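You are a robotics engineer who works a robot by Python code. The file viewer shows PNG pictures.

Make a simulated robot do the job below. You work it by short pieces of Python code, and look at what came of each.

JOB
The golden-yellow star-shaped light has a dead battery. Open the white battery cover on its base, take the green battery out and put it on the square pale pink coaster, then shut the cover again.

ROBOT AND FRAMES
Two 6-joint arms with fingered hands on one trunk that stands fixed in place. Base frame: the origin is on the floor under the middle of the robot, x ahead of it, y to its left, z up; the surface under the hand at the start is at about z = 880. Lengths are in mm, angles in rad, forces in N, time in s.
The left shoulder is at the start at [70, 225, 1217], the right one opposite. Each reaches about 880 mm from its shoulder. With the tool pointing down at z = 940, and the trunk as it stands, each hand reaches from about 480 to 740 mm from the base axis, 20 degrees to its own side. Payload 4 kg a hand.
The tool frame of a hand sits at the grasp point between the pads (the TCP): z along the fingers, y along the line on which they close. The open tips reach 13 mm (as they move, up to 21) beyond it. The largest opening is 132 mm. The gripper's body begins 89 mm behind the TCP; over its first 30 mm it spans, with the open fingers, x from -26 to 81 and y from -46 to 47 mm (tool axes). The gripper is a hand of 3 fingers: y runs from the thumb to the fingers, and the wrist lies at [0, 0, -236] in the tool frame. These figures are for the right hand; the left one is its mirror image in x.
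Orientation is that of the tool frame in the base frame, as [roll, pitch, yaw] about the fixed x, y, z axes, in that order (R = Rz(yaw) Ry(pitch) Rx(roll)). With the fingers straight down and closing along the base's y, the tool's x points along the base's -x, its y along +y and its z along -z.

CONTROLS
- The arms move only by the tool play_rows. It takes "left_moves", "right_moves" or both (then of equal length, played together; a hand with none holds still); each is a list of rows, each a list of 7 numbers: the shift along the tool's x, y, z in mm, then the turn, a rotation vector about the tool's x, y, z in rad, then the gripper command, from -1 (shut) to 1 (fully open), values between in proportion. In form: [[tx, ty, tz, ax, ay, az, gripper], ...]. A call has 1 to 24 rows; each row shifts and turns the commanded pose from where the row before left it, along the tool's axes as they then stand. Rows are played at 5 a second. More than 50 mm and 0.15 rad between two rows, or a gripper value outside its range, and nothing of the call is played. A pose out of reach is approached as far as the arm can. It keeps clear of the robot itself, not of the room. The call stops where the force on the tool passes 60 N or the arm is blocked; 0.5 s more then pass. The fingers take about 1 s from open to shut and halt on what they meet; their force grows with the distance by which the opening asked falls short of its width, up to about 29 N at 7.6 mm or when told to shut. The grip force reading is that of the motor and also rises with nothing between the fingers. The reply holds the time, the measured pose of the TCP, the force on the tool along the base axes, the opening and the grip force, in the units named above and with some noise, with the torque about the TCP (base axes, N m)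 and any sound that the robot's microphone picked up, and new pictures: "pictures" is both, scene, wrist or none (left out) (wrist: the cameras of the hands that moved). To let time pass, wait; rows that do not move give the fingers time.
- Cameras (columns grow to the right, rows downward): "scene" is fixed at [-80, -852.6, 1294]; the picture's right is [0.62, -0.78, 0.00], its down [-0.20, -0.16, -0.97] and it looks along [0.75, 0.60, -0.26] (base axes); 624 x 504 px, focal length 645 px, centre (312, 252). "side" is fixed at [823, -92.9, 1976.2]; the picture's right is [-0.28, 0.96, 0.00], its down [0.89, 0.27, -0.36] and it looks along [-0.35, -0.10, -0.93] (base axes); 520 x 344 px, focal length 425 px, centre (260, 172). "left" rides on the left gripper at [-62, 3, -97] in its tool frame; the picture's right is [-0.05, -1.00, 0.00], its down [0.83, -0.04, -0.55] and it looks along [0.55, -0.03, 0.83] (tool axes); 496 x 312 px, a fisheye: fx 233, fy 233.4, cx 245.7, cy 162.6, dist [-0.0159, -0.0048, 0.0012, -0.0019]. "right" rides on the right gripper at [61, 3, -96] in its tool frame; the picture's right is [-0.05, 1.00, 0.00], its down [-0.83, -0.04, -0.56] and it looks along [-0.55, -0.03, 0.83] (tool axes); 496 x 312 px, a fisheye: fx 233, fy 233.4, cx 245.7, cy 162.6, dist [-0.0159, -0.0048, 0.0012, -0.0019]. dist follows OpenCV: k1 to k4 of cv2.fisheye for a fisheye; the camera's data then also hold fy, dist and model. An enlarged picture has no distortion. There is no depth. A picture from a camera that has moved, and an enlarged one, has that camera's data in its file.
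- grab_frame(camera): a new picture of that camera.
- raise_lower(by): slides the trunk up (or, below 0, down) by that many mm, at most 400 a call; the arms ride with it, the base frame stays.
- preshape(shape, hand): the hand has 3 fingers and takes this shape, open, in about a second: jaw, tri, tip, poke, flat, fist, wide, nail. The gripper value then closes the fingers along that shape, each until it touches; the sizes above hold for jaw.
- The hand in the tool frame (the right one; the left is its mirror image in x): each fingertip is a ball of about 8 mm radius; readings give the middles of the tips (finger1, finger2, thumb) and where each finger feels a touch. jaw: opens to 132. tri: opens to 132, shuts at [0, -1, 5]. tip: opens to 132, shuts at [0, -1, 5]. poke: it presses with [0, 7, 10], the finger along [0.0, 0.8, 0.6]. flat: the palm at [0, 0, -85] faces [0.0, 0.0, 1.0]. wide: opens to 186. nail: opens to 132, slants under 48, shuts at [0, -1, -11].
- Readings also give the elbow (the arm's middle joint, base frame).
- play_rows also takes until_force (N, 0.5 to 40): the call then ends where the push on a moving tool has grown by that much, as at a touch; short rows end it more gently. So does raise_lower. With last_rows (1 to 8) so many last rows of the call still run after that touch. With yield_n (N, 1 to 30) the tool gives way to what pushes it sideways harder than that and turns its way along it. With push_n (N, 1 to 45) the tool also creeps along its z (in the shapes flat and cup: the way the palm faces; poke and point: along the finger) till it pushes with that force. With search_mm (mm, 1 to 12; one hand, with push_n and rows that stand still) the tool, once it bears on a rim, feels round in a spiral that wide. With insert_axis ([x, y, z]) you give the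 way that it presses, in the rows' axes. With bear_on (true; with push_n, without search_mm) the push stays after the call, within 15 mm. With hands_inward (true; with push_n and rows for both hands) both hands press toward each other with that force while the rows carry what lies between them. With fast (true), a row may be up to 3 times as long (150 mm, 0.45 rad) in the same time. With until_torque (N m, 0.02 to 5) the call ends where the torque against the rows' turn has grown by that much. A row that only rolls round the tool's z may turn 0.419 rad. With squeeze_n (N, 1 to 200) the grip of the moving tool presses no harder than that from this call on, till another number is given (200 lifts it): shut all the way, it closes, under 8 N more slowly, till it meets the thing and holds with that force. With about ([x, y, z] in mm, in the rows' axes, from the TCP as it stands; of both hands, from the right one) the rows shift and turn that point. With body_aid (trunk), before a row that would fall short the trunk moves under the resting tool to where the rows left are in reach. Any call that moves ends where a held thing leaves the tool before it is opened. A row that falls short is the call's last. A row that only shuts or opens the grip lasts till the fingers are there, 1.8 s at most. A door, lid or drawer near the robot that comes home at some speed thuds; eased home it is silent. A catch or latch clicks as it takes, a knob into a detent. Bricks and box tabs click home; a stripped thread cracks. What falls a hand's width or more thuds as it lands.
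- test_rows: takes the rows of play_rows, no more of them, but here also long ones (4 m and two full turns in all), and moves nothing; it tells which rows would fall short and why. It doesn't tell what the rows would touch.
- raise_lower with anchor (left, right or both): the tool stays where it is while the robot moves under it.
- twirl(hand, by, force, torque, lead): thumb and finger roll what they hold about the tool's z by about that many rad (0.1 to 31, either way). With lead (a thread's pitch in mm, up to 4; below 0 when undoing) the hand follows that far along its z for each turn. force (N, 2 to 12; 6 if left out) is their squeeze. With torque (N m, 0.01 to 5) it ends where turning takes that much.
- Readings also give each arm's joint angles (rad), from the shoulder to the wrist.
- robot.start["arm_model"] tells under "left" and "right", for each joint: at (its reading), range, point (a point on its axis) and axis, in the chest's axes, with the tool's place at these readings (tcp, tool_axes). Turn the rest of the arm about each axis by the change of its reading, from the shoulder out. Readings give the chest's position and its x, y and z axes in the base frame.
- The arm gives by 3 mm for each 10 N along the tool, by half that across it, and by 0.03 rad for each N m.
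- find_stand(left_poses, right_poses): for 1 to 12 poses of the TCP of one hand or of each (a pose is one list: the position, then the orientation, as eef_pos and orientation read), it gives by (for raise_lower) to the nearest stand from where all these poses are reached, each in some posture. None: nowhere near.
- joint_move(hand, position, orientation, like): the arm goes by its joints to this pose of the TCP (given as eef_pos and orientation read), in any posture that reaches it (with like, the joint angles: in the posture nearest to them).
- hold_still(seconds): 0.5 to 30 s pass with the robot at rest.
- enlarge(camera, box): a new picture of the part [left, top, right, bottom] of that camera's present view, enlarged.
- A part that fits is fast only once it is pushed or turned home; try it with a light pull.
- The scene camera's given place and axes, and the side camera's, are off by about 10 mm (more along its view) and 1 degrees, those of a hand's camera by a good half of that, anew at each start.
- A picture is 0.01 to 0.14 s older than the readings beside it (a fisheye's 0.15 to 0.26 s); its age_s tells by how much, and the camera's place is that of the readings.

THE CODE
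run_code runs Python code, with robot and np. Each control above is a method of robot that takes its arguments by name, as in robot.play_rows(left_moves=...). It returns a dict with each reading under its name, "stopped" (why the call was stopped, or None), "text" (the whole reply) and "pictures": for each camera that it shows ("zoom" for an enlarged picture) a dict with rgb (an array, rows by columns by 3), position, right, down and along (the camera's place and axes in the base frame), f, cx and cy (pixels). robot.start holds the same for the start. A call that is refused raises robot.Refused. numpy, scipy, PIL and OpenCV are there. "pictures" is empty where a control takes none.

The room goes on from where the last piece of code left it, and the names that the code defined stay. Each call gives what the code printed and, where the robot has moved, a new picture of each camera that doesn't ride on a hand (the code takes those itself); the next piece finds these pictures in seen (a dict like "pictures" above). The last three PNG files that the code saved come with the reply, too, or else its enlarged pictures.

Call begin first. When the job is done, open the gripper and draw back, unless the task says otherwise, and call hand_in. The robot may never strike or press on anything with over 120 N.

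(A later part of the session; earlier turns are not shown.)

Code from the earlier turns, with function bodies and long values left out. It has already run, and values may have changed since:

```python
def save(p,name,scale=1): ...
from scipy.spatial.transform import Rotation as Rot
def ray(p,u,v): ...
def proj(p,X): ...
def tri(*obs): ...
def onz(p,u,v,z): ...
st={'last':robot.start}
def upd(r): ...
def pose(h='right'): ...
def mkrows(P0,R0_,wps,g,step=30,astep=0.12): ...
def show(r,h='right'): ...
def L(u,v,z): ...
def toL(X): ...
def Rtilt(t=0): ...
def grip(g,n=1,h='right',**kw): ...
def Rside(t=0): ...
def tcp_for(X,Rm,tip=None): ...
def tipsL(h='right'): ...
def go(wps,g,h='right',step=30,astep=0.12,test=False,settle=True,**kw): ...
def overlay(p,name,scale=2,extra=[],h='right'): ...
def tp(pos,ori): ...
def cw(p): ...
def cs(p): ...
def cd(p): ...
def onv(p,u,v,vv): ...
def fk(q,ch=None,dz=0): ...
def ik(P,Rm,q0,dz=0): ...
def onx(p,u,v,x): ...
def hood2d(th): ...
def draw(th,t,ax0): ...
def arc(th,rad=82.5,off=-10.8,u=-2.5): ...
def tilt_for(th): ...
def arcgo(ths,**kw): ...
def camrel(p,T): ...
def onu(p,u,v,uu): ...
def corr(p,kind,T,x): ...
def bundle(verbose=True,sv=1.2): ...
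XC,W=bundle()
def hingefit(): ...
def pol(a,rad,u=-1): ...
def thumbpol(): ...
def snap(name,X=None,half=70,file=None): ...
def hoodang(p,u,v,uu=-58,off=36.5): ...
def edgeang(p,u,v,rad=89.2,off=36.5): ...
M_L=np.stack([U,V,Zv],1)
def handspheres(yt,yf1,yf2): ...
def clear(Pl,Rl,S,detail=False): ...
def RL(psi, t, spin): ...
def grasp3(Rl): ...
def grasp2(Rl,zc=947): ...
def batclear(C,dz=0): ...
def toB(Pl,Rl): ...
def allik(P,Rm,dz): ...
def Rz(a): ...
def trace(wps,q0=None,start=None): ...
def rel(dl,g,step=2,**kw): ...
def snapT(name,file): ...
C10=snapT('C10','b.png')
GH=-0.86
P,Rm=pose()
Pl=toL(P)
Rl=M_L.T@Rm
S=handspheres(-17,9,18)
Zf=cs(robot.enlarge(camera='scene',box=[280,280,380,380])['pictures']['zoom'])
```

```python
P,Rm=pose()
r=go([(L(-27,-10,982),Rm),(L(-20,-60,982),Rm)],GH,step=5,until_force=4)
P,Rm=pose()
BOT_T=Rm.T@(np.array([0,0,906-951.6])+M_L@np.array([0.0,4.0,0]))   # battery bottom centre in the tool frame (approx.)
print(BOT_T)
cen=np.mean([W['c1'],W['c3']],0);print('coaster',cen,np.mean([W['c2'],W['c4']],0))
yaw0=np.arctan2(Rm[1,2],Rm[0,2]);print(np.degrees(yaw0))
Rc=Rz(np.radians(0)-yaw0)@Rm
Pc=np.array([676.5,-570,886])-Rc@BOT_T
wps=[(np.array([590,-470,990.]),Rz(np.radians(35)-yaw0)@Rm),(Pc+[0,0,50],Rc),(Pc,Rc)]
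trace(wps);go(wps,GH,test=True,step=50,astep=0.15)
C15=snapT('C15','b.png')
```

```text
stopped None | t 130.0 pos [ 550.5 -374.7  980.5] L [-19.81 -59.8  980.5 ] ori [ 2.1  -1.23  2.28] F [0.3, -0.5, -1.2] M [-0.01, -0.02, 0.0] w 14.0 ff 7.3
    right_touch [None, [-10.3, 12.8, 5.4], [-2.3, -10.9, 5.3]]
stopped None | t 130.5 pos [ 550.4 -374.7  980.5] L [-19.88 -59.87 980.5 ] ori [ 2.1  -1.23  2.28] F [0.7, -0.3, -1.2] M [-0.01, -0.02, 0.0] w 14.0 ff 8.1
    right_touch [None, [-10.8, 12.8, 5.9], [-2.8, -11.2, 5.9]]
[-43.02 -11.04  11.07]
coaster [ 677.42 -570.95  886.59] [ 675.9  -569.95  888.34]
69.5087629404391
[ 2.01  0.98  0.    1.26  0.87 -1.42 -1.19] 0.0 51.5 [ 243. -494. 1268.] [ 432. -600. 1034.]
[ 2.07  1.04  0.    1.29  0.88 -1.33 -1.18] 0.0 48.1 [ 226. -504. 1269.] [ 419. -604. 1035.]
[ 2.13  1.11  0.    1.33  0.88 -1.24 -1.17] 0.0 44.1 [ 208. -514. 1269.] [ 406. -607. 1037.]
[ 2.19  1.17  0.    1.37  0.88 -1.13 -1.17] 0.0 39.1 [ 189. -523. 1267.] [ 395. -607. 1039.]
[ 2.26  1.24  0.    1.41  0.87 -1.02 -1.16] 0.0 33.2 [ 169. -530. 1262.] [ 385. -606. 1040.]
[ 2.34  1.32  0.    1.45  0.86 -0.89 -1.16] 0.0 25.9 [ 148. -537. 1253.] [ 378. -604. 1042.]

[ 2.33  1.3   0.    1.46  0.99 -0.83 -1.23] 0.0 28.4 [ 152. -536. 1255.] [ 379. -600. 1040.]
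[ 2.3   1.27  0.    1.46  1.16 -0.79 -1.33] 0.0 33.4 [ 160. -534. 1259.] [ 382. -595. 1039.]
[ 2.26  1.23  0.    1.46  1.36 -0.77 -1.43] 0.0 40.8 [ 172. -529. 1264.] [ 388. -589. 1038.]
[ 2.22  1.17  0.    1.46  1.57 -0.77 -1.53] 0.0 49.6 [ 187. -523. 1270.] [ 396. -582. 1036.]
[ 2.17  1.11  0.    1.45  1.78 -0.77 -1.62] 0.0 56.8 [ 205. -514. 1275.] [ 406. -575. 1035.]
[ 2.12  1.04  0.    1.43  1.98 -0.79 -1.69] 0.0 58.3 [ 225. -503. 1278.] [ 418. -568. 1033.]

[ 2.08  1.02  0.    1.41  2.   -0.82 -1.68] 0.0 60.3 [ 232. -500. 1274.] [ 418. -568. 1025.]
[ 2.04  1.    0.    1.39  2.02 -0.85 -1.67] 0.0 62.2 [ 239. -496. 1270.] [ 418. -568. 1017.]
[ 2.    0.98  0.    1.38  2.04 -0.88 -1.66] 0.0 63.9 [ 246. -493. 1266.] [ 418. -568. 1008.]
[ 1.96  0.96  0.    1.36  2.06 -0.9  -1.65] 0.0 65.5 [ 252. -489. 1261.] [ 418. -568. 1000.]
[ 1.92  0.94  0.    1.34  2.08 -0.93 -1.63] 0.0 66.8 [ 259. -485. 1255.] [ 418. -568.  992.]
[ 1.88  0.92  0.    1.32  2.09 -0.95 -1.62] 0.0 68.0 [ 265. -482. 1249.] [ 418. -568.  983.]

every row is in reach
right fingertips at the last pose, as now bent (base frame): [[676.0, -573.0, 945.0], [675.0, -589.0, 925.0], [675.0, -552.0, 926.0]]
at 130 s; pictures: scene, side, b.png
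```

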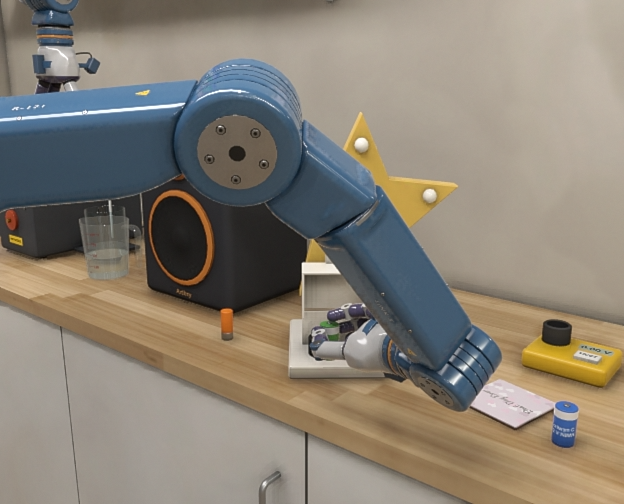

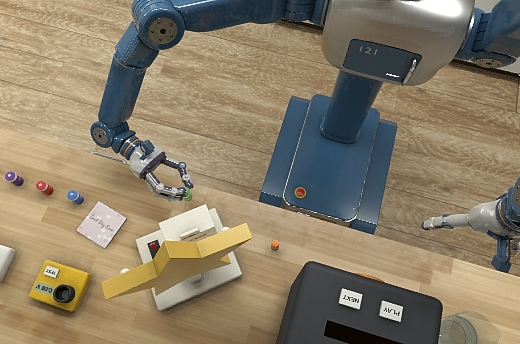

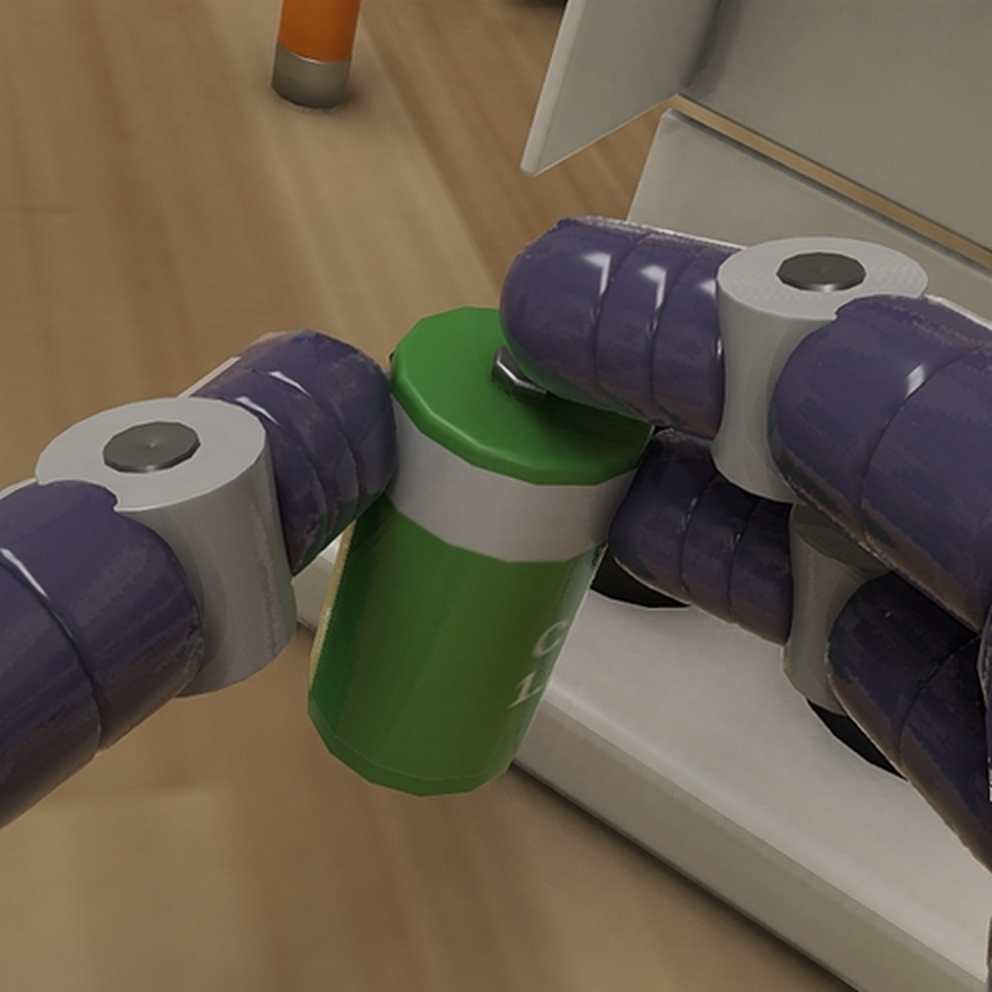

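```python
r=go([(np.array([612,-485,985.]),Rz(np.radians(38)-yaw0)@Rm),(Pc+[0,0,45],Rc)],GH,step=14,astep=0.07)
print(st['last']['right_fingertips'],st['last']['right_joint angles'])
C16=snapT('C16','b.png');C17=snap('C17',None);overlay(C17,'a.png',2,[W['c1'],W['c2'],W['c3'],W['c4'],np.array([676.5,-570,886])])
Zg=cs(robot.enlarge(camera='scene',box=[430,290,610,460])['pictures']['zoom']);save(Zg,'c.png',1.5)
```

```text
stopped None | t 135.0 pos [ 671.4 -567.6  977.1] L [206.01 -88.65 977.1 ] ori [ 2.11 -1.23  1.06] F [-0.9, -0.2, -0.9] M [-0.03, -0.02, -0.03] w 14.0 ff 8.1
    right_touch [None, [-9.7, 12.4, 5.4], [-2.3, -11.0, 5.9]]
stopped None | t 135.5 pos [ 671.6 -567.5  977. ] L [206.06 -88.43 977.  ] ori [ 2.11 -1.23  1.06] F [0.4, 0.9, -0.4] M [-0.02, 0.04, 0.0] w 14.0 ff 7.6
    right_touch [None, [-9.7, 12.5, 5.9], [-2.4, -11.3, 5.5]]
[[12.5, 8.9, 3.2], [-11.8, 17.5, 6.0], [0.7, -17.0, 4.5]] [2.091, 1.025, 0.0, 1.417, 2.004, -0.826, -1.691]
at 136 s; pictures: scene, side, b.png, a.png, c.png
```

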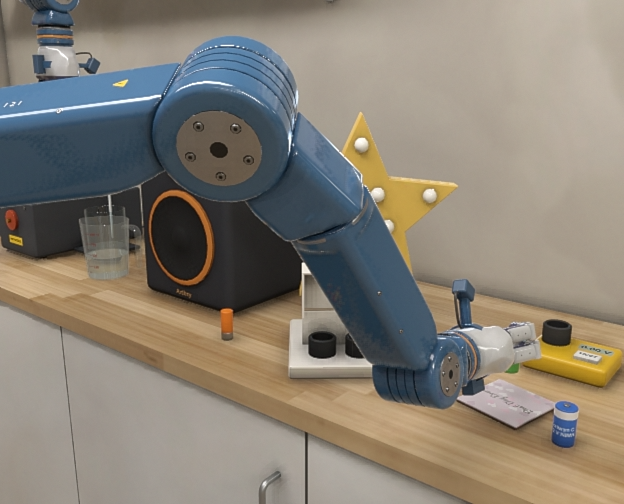

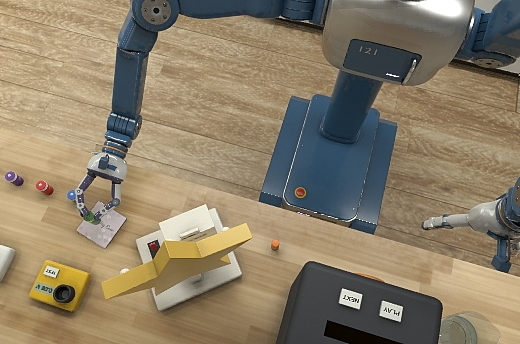

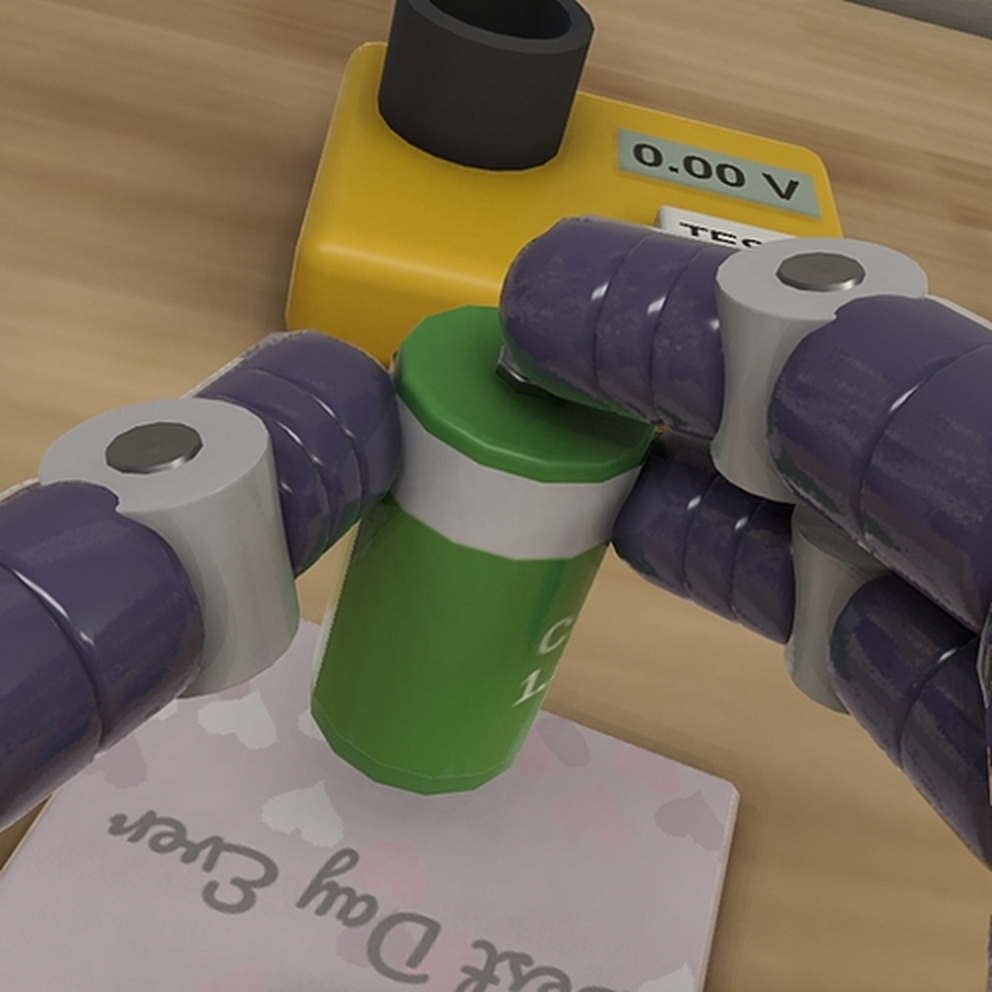

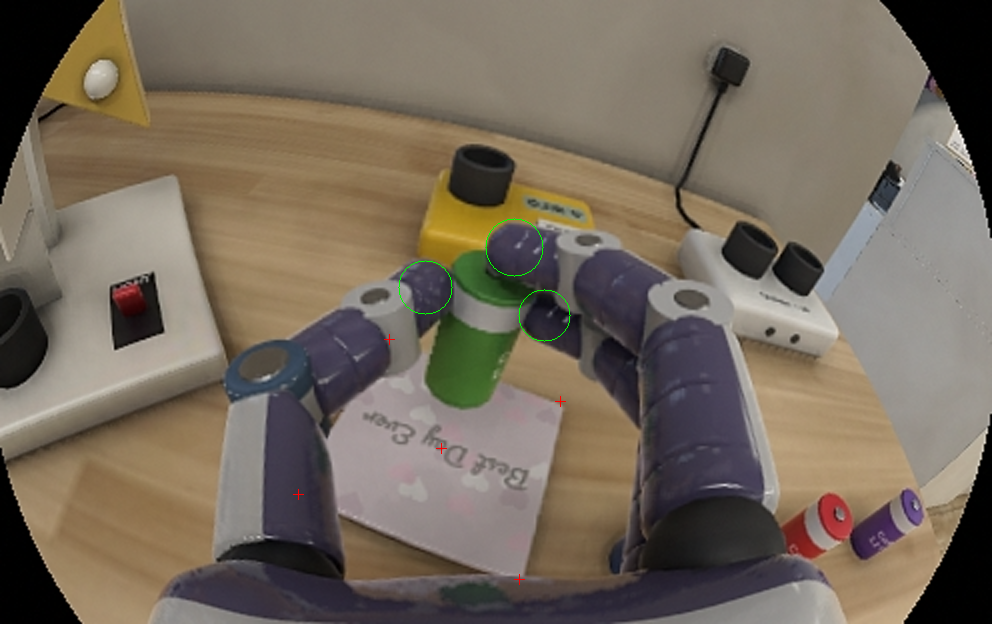

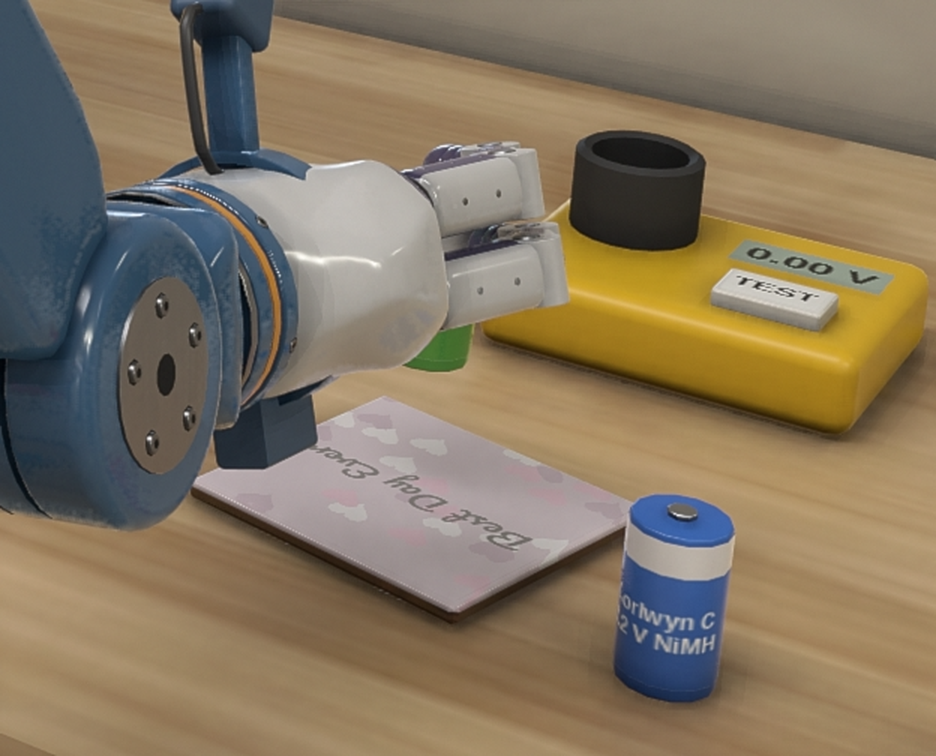

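```python
P,Rm=pose()
top=onz(C16,526/2,394/2,P[2]+2.7);print('top',top)
ring=[top+[13*np.cos(a),13*np.sin(a),dz] for a in np.linspace(0,2*np.pi,16) for dz in(0,-48.3)]
overlay(C16,'a.png',2,ring)
r=go([(np.array([P[0],P[1],940]),Rm)],GH,step=5,until_force=3)
r=go([(np.array([P[0],P[1],927]),Rm)],GH,step=0.8,until_force=2)
C18=snapT('C18','b.png')
Zg=cs(robot.enlarge(camera='scene',box=[450,330,600,460])['pictures']['zoom']);save(Zg,'c.png',1.5)
```

```text
top [ 676.16 -569.77  979.7 ]
stopped None | t 138.1 pos [ 670.5 -568.2  939.3] L [205.9  -89.72 939.3 ] ori [ 2.11 -1.23  1.05] F [0.9, -0.4, -0.5] M [0.0, 0.02, 0.0] w 14.0 ff 7.8
    right_touch [None, [-10.0, 13.5, 5.2], [-2.0, -11.1, 6.1]]
stopped None | t 138.6 pos [ 670.6 -568.2  939.2] L [205.96 -89.65 939.2 ] ori [ 2.11 -1.23  1.05] F [0.1, 0.0, -1.2] M [-0.01, 0.04, 0.0] w 14.0 ff 8.0
    right_touch [None, [-11.0, 13.2, 6.2], [-1.9, -11.2, 5.2]]
stopped stopped in row 11 (right hand): the force on the tool changed by as much as was asked; the commanded pose now lies on the row's line, as far along as the tool got | t 141.3 pos [ 671.6 -567.5  932.7] L [206.06 -88.43 932.7 ] ori [ 2.1  -1.23  1.06] F [-1.0, -0.8, 0.6] M [0.0, -0.04, -0.03] w 14.1 ff 8.3
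    right_touch [None, [-11.0, 13.3, 6.1], [-1.8, -10.7, 6.2]]
   >> ["stopped in row 11 (right hand): the force on the tool changed by as much as was asked; the commanded pose now lies on the row's line, as far along as the tool got"]
stopped None | t 141.8 pos [ 671.6 -567.6  932.7] L [206.13 -88.49 932.7 ] ori [ 2.1  -1.23  1.06] F [-0.2, 0.4, 0.6] M [0.0, -0.01, -0.02] w 14.1 ff 8.5
    right_touch [None, [-9.5, 12.1, 6.1], [-2.0, -10.7, 5.9]]
at 142 s; pictures: scene, side, a.png, b.png, c.png
```

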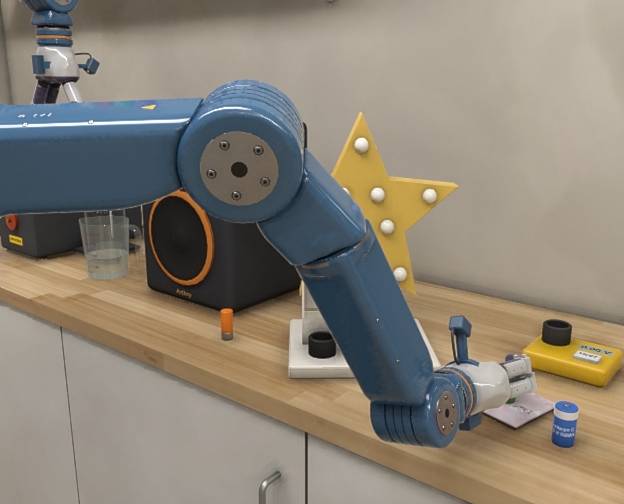

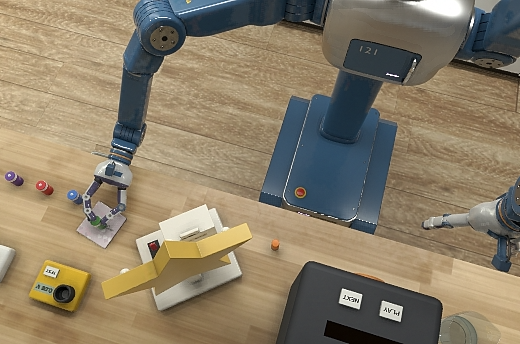

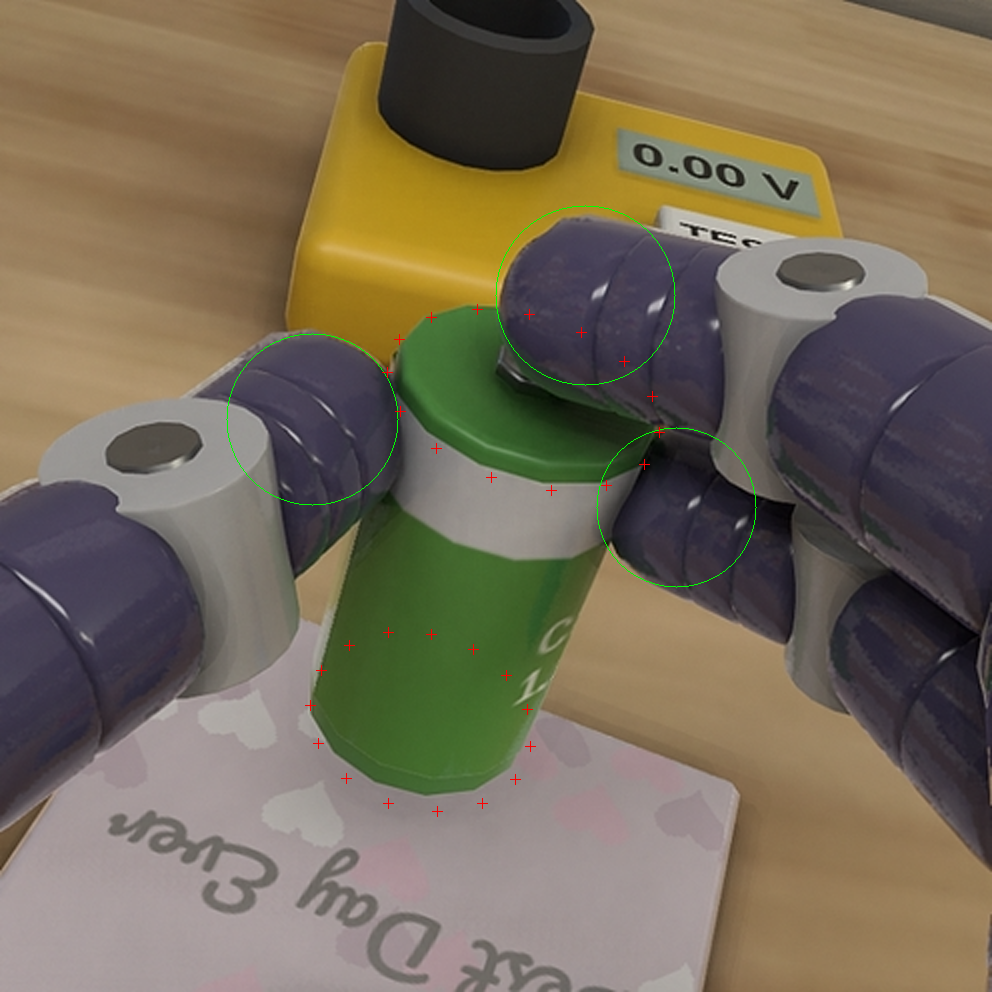

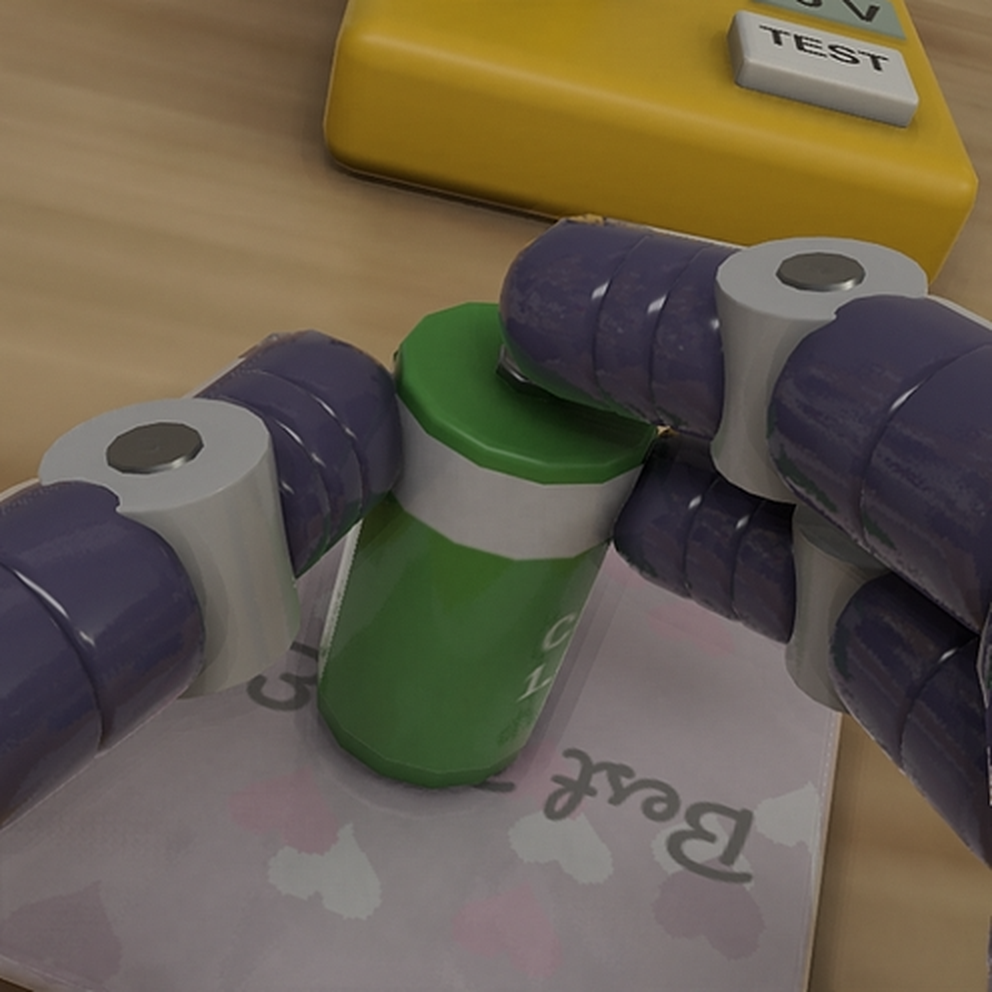

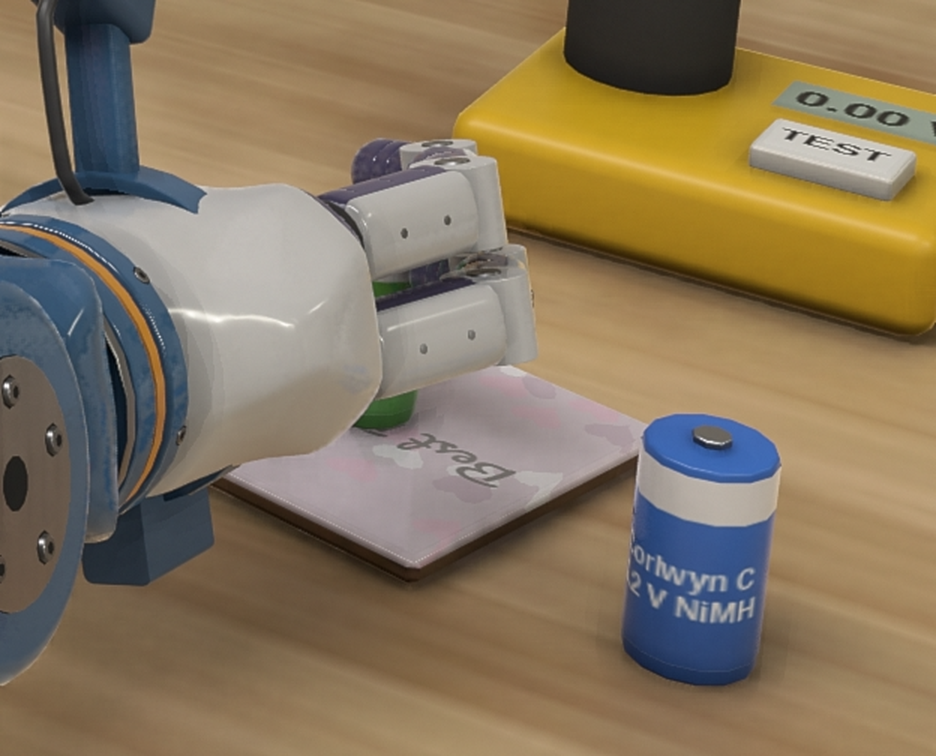

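```python
r=upd(robot.play_rows(right_moves=[[0,0,0,0,0,0,g] for g in(-0.72,-0.66,-0.6,-0.53,-0.46,-0.39,-0.39)]));show(r);print(r['right_fingertips'])
C19=snapT('C19','b.png')
assert r['right_width']>34
P,Rm=pose();G=-0.39
r=go([(P+[-30,0,10],Rm),(P+[-55,5,70],Rm)],G,step=6,until_force=4)
C20=snap('C20',None,file='a.png')
Zg=cs(robot.enlarge(camera='side',box=[50,180,150,270])['pictures']['zoom']);save(Zg,'c.png',1.5)
```

```text
stopped None | t 144.7 pos [ 671.8 -567.7  932.4] L [206.34 -88.4  932.4 ] ori [ 2.11 -1.23  1.06] F [-0.6, 0.0, 0.2] M [-0.01, 0.02, 0.02] w 39.8 ff 0.1
[[11.5, 27.9, 6.0], [-12.7, 28.3, 4.6], [0.9, -29.2, 3.7]]
stopped None | t 151.1 pos [ 623.9 -547.4  995.4] L [ 160.26 -112.56  995.4 ] ori [ 2.04 -1.22  1.15] F [-0.1, -1.5, 0.0] M [0.03, 0.01, 0.18] w 40.0 ff 0.1
   >> ['right hand out of reach, approached as far as the arm can: row 17 (row 17: the arm is stretched; short by 20.0 mm and 0.0 rad)']
stopped None | t 151.6 pos [ 624.4 -541.4  995. ] L [ 155.94 -108.37  995.  ] ori [ 1.99 -1.19  1.22] F [-0.9, 1.1, -0.2] M [0.02, -0.12, -0.13] w 40.0 ff 0.1
at 152 s; pictures: scene, side, b.png, a.png, c.png
```

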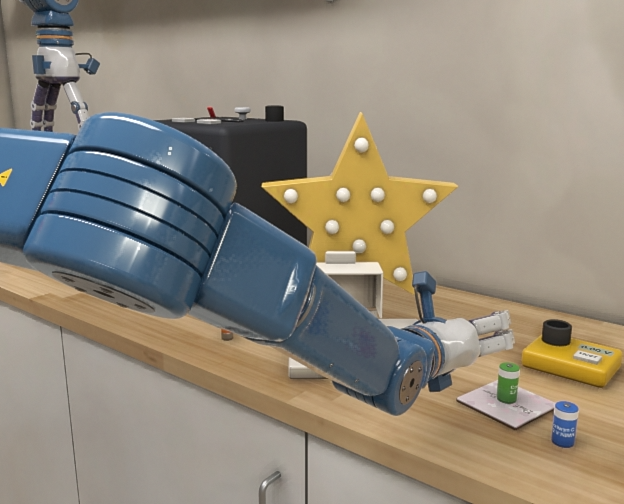

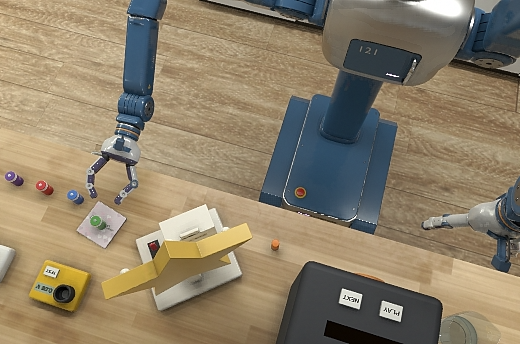

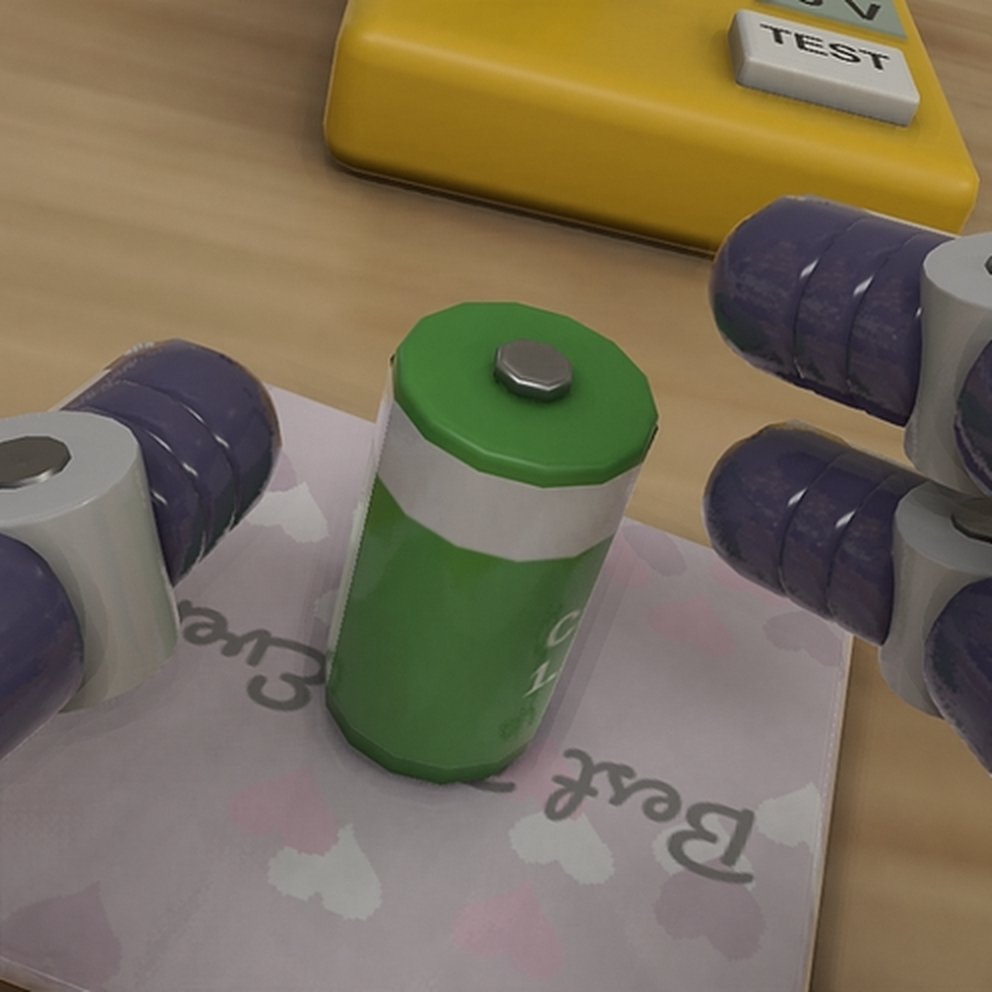

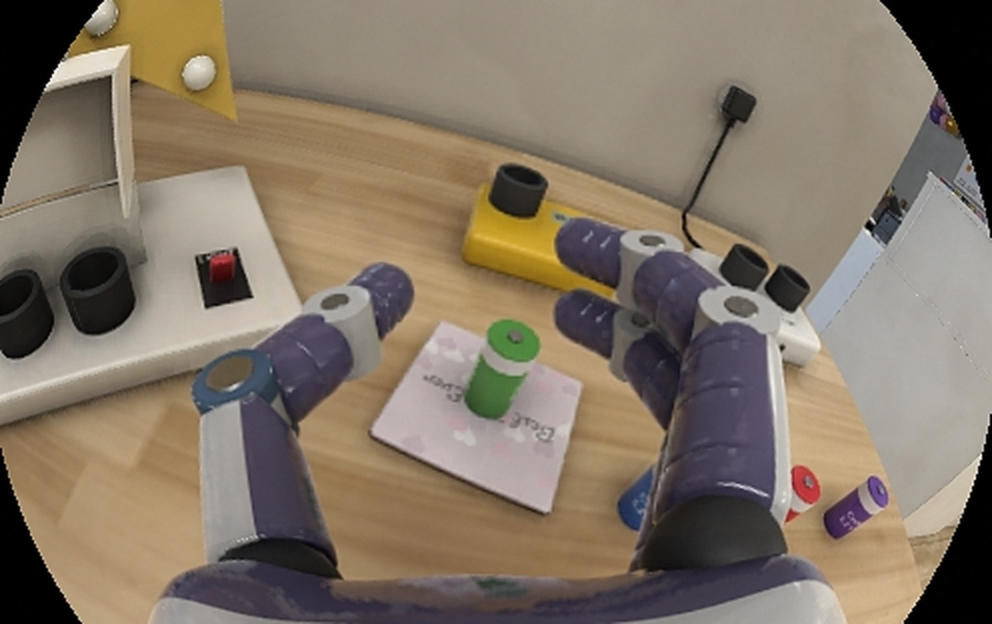

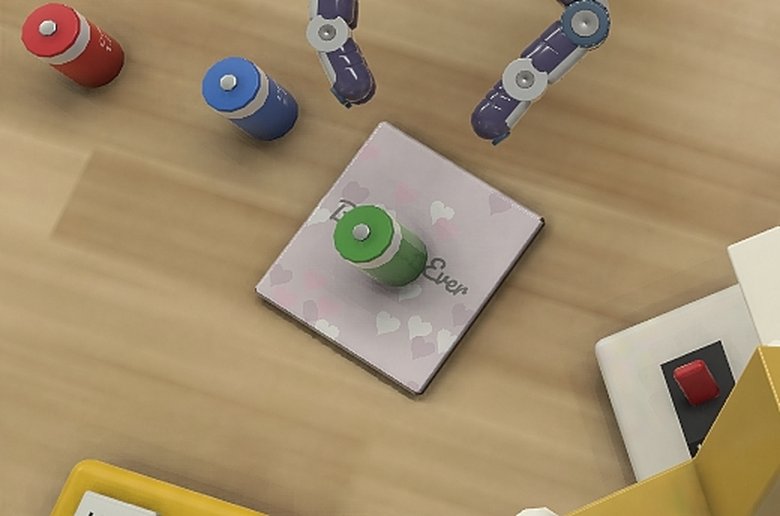

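```python
r=upd(robot.hold_still(seconds=1));show(r);print(r['right_joint angles'],r['right_elbow'])
P,Rm=pose()
def tiltdown(Rm,a):
    z=Rm[:,2];ax=np.cross(z,[0,0,-1.]);ax/=np.linalg.norm(ax);return Rot.from_rotvec(ax*a).as_matrix()@Rm
Ra=tiltdown(Rm,0.25);Rb=tiltdown(Rm,1.15)
Rmid=Rside(0.2)
wps=[(np.array([670,-535,1000.]),Ra),(np.array([660,-510,1030.]),Rb),(L(70,-40,1070),Rmid),(L(0,-20,1090),Rtilt(0.2))]
trace(wps);go(wps,G,test=True,step=200,astep=0.3)
```

```text
stopped None | t 152.6 pos [ 624.4 -542.2  996.7] L [ 156.56 -108.88  996.7 ] ori [ 1.99 -1.19  1.21] F [-0.9, 1.7, -0.3] M [0.0, -0.1, -0.09] w 40.0 ff 0.2
[2.566, 1.524, 0.0, 1.653, 1.695, -0.447, -2.028] [104.9, -545.8, 1211.3]
[ 2.59  1.5   0.    1.66  1.76 -0.36 -2.07] 0.0 10.6 [ 107. -548. 1221.] [ 379. -550. 1055.]
[ 2.53  1.39  0.    1.65  1.84 -0.39 -2.04] 0.0 25.1 [ 127. -543. 1247.] [ 388. -549. 1065.]
[ 2.5   1.31  0.    1.64  1.88 -0.38 -2.  ] 0.0 27.8 [ 142. -538. 1265.] [ 398. -547. 1075.]
[ 2.47  1.25  0.    1.62  1.91 -0.37 -1.96] 0.0 27.2 [ 156. -532. 1279.] [ 409. -546. 1085.]
[ 2.45  1.18  0.    1.6   1.92 -0.34 -1.9 ] 0.0 25.7 [ 170. -525. 1292.] [ 420. -545. 1095.]
[ 2.43  1.13  0.    1.57  1.91 -0.31 -1.83] 0.0 23.7 [ 183. -517. 1303.] [ 431. -543. 1105.]

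[ 2.5   1.09  0.    1.57  1.68 -0.09 -1.57] 0.0 7.1 [ 183. -511. 1320.] [ 446. -539. 1141.]
[ 2.52  1.    0.    1.53  2.7   0.12 -2.51] 0.0 10.2 [ 195. -498. 1341.] [ 465. -534. 1175.]
[ 2.5   0.9   0.    1.46  2.62  0.3  -2.33] 0.0 25.1 [ 214. -478. 1360.] [ 488. -529. 1205.]
[ 2.45  0.79  0.    1.36  2.7   0.49 -2.32] 0.0 40.3 [ 238. -455. 1373.] [ 515. -523. 1231.]
[ 2.38  0.69  0.    1.22  2.78  0.7  -2.32] 0.0 51.4 [ 263. -431. 1376.] [ 544. -518. 1253.]
[ 2.28  0.6   0.    1.05  2.85  0.92 -2.33] 0.0 53.1 [ 291. -408. 1368.] [ 576. -512. 1270.]

[ 2.33  0.61  0.    1.1   2.85  0.92 -2.63] 0.0 55.2 [ 283. -410. 1377.] [ 570. -507. 1276.]
[ 2.36  0.61  0.    1.14  2.85  0.94 -2.93] 0.0 56.9 [ 277. -410. 1385.] [ 566. -501. 1283.]
[ 2.39  0.6   0.    1.17  2.86  0.96 -3.23] 0.0 58.6 [ 273. -408. 1391.] [ 564. -494. 1290.]
[ 2.41  0.59  0.    1.19  2.87  0.99 -3.52] 0.0 60.2 [ 271. -404. 1397.] [ 563. -485. 1298.]
[ 2.43  0.57  0.    1.21  2.87  1.02 -3.81] 0.0 62.0 [ 270. -399. 1404.] [ 564. -474. 1306.]
[ 2.45  0.54  0.    1.23  2.87  1.05 -4.09] 0.0 63.9 [ 269. -392. 1411.] [ 565. -461. 1314.]

[ 2.48  0.53  0.    1.28  2.86  1.04 -4.33] 0.0 65.8 [ 264. -390. 1418.] [ 560. -450. 1317.]
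[ 2.51  0.52  0.    1.33  2.86  1.02 -4.56] 0.0 67.6 [ 259. -387. 1425.] [ 555. -439. 1320.]
[ 2.54  0.51  0.    1.38  2.85  1.   -4.8 ] 0.0 69.2 [ 254. -383. 1432.] [ 550. -428. 1324.]
[ 2.56  0.5   0.    1.42  2.85  0.99 -5.04] 0.0 70.8 [ 249. -380. 1439.] [ 546. -417. 1327.]
[ 2.59  0.48  0.    1.46  2.85  0.98 -5.28] 0.0 72.3 [ 245. -375. 1445.] [ 541. -406. 1330.]
[ 2.61  0.47  0.    1.5   2.85  0.96 -5.52] 0.0 73.7 [ 241. -371. 1451.] [ 536. -395. 1334.]

every row is in reach
right fingertips at the last pose, as now bent (base frame): [[571.0, -372.0, 1099.0], [590.0, -358.0, 1105.0], [614.0, -411.0, 1100.0]]
at 153 s; pictures: scene, side
```

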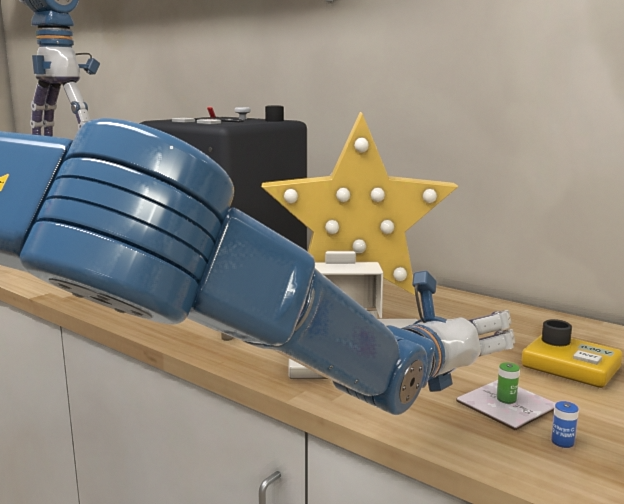

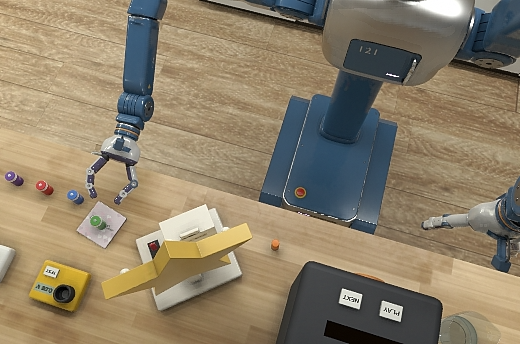

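```python
P,Rm=pose();yw=np.arctan2(Rm[1,2],Rm[0,2])
Ra=Rz(np.radians(25)-yw)@Rm
wps=[(np.array([655,-505,1003.]),Ra),(L(70,-45,1020),M_L@RL(np.radians(22),1.15,np.radians(135))),(L(30,-40,1060),M_L@RL(np.radians(15),0.5,np.radians(70))),(L(0,-20,1090),Rtilt(0.2))]
trace(wps);go(wps,G,test=True,step=200,astep=0.3)
```

```text
[ 2.51  1.44  0.    1.62  1.57 -0.49 -1.84] 0.0 18.1 [ 118. -546. 1233.] [ 376. -560. 1046.]
[ 2.41  1.33  0.    1.57  1.5  -0.6  -1.69] 0.0 30.8 [ 142. -539. 1254.] [ 383. -570. 1047.]
[ 2.33  1.26  0.    1.51  1.44 -0.69 -1.57] 0.0 39.2 [ 162. -533. 1265.] [ 391. -579. 1048.]
[ 2.27  1.19  0.    1.45  1.39 -0.78 -1.47] 0.0 45.7 [ 181. -525. 1272.] [ 400. -587. 1049.]
[ 2.2   1.12  0.    1.39  1.36 -0.87 -1.39] 0.0 50.5 [ 199. -517. 1275.] [ 411. -596. 1050.]
[ 2.14  1.07  0.    1.32  1.33 -0.95 -1.32] 0.0 53.4 [ 217. -508. 1276.] [ 422. -604. 1051.]

[ 2.12  1.05  0.    1.26  1.2  -1.02 -1.3 ] 0.0 51.7 [ 222. -506. 1276.] [ 429. -614. 1060.]
[ 2.11  1.02  0.    1.21  1.09 -1.09 -1.29] 0.0 50.6 [ 229. -501. 1278.] [ 438. -623. 1070.]
[ 2.1   0.99  0.    1.15  0.99 -1.16 -1.29] 0.0 49.9 [ 237. -496. 1280.] [ 450. -628. 1083.]
[ 2.08  0.96  0.    1.1   0.9  -1.23 -1.31] 0.0 49.4 [ 246. -490. 1282.] [ 463. -630. 1097.]
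[ 2.08  0.92  0.    1.05  0.82 -1.3  -1.34] 0.0 49.0 [ 255. -483. 1286.] [ 478. -629. 1112.]
[ 2.08  0.88  0.    1.01  0.73 -1.35 -1.37] 0.0 48.8 [ 263. -475. 1291.] [ 494. -624. 1129.]

[ 2.15  0.86  0.    1.04  0.59 -1.31 -1.45] 0.0 50.5 [ 261. -471. 1308.] [ 504. -612. 1158.]
[ 2.24  0.85  0.    1.1   0.44 -1.25 -1.52] 0.0 52.9 [ 255. -467. 1327.] [ 511. -596. 1186.]
[ 2.33  0.83  0.    1.17  0.29 -1.17 -1.58] 0.0 55.7 [ 248. -463. 1346.] [ 516. -575. 1214.]
[ 2.42  0.8   0.    1.25  0.14 -1.09 -1.63] 0.0 58.4 [ 240. -458. 1366.] [ 517. -550. 1239.]
[ 2.51  0.78  0.    1.35 -0.01 -1.   -1.67] 0.0 60.5 [ 230. -453. 1384.] [ 515. -523. 1261.]
[ 2.59  0.75  0.    1.45 -0.16 -0.91 -1.69] 0.0 61.4 [ 219. -446. 1402.] [ 510. -493. 1279.]

[ 2.58  0.7   0.    1.44 -0.17 -0.94 -1.81] 0.0 64.1 [ 226. -434. 1410.] [ 518. -480. 1290.]
[ 2.58  0.65  0.    1.44 -0.18 -0.96 -1.93] 0.0 66.5 [ 232. -421. 1418.] [ 525. -465. 1300.]
[ 2.58  0.6   0.    1.44 -0.2  -0.98 -2.05] 0.0 68.6 [ 236. -409. 1426.] [ 530. -448. 1310.]
[ 2.59  0.56  0.    1.45 -0.23 -0.98 -2.16] 0.0 70.5 [ 239. -396. 1435.] [ 534. -431. 1319.]
[ 2.6   0.51  0.    1.47 -0.26 -0.98 -2.27] 0.0 72.2 [ 241. -383. 1443.] [ 536. -413. 1327.]
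[ 2.61  0.47  0.    1.5  -0.29 -0.96 -2.38] 0.0 73.7 [ 241. -371. 1451.] [ 536. -395. 1334.]

every row is in reach
right fingertips at the last pose, as now bent (base frame): [[570.0, -372.0, 1099.0], [589.0, -358.0, 1104.0], [614.0, -411.0, 1100.0]]
at 153 s; pictures: scene, side
```

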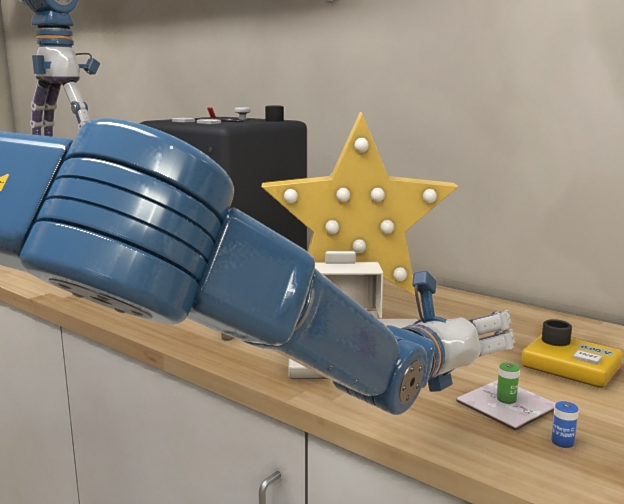

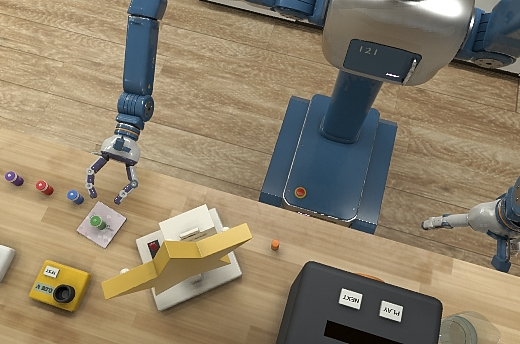

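```python
r=go(wps[:1],G,step=4,astep=0.025)
print(st['last']['right_joint angles'],pose()[0]-wps[0][0],Rot.from_matrix(pose()[1].T@wps[0][1]).as_rotvec())
```

```text
stopped None | t 156.2 pos [ 648.8 -528.2 1010.4] L [ 161.21  -81.13 1010.4 ] ori [ 2.04 -1.24  1.52] F [-0.2, 0.1, 0.1] M [0.0, 0.02, 0.06] w 39.9 ff 0.1
stopped None | t 156.7 pos [ 648.5 -528.5 1010.2] L [ 161.25  -81.56 1010.2 ] ori [ 2.04 -1.24  1.52] F [0.3, 1.1, -1.7] M [0.03, 0.01, -0.01] w 39.9 ff 0.1
[2.171, 1.119, 0.0, 1.302, 1.311, -0.941, -1.26] [ -6.5 -23.5   7.2] [ 0.04  0.01 -0.06]
at 157 s; pictures: scene, side
```

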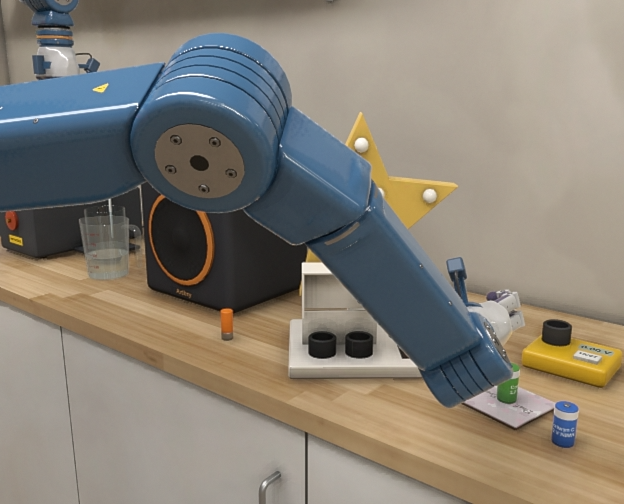

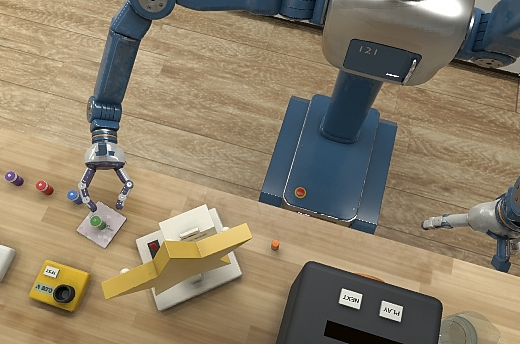

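```python
r=go(wps[1:2],G,step=14,astep=0.08)
r=go(wps[2:],G,step=14,astep=0.1)
GS=-0.97
r=grip(GS,3)
print(st['last']['right_joint angles'],tipsL())
E1=snap('E1',None);overlay(E1,'a.png',2,[L(-58,14,1031.5),L(56,14,1031.5),L(-58,69,1031),L(56,69,1031),W['bulbL'],W['bulbR'],W['LIGHT']])
```

```text
stopped None | t 160.4 pos [ 618.9 -432.2 1020.4] L [  68.02  -43.37 1020.4 ] ori [ 2.14 -0.71  2.26] F [0.1, -1.2, 0.4] M [0.01, -0.01, -0.02] w 39.9 ff 0.1
stopped None | t 160.9 pos [ 618.8 -432.3 1020.4] L [  68.04  -43.51 1020.4 ] ori [ 2.14 -0.71  2.26] F [-1.0, 0.4, 0.4] M [-0.02, 0.01, -0.01] w 39.9 ff 0.1
stopped None | t 166.7 pos [ 593.8 -364.8 1090.1] L [  -0.01  -20.04 1090.1 ] ori [-3.14  0.2  -2.46] F [0.9, 0.5, 0.5] M [0.02, 0.0, -0.04] w 39.9 ff 0.1
stopped None | t 167.2 pos [ 593.9 -364.9 1090.1] L [   0.13  -20.02 1090.1 ] ori [-3.14  0.2  -2.46] F [0.1, 0.1, -0.5] M [0.01, 0.0, 0.0] w 39.9 ff 0.1
stopped None | t 169.7 pos [ 593.9 -365.  1090.1] L [   0.21  -20.09 1090.1 ] ori [-3.14  0.2  -2.46] F [0.1, 0.6, 0.2] M [0.02, -0.03, 0.02] w 0.2 ff 8.3
   tips [[12.2, 3.0, 4.0], [-11.9, 3.5, 4.3], [-0.5, -3.9, 2.9]]
[2.628, 0.475, 0.0, 1.522, -0.307, -0.935, -2.363] [[  -2.83  -31.25 1083.77]
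 [  -3.22   -7.56 1088.21]
 [   4.12  -19.05 1087.37]]
at 170 s; pictures: scene, side, a.png
```

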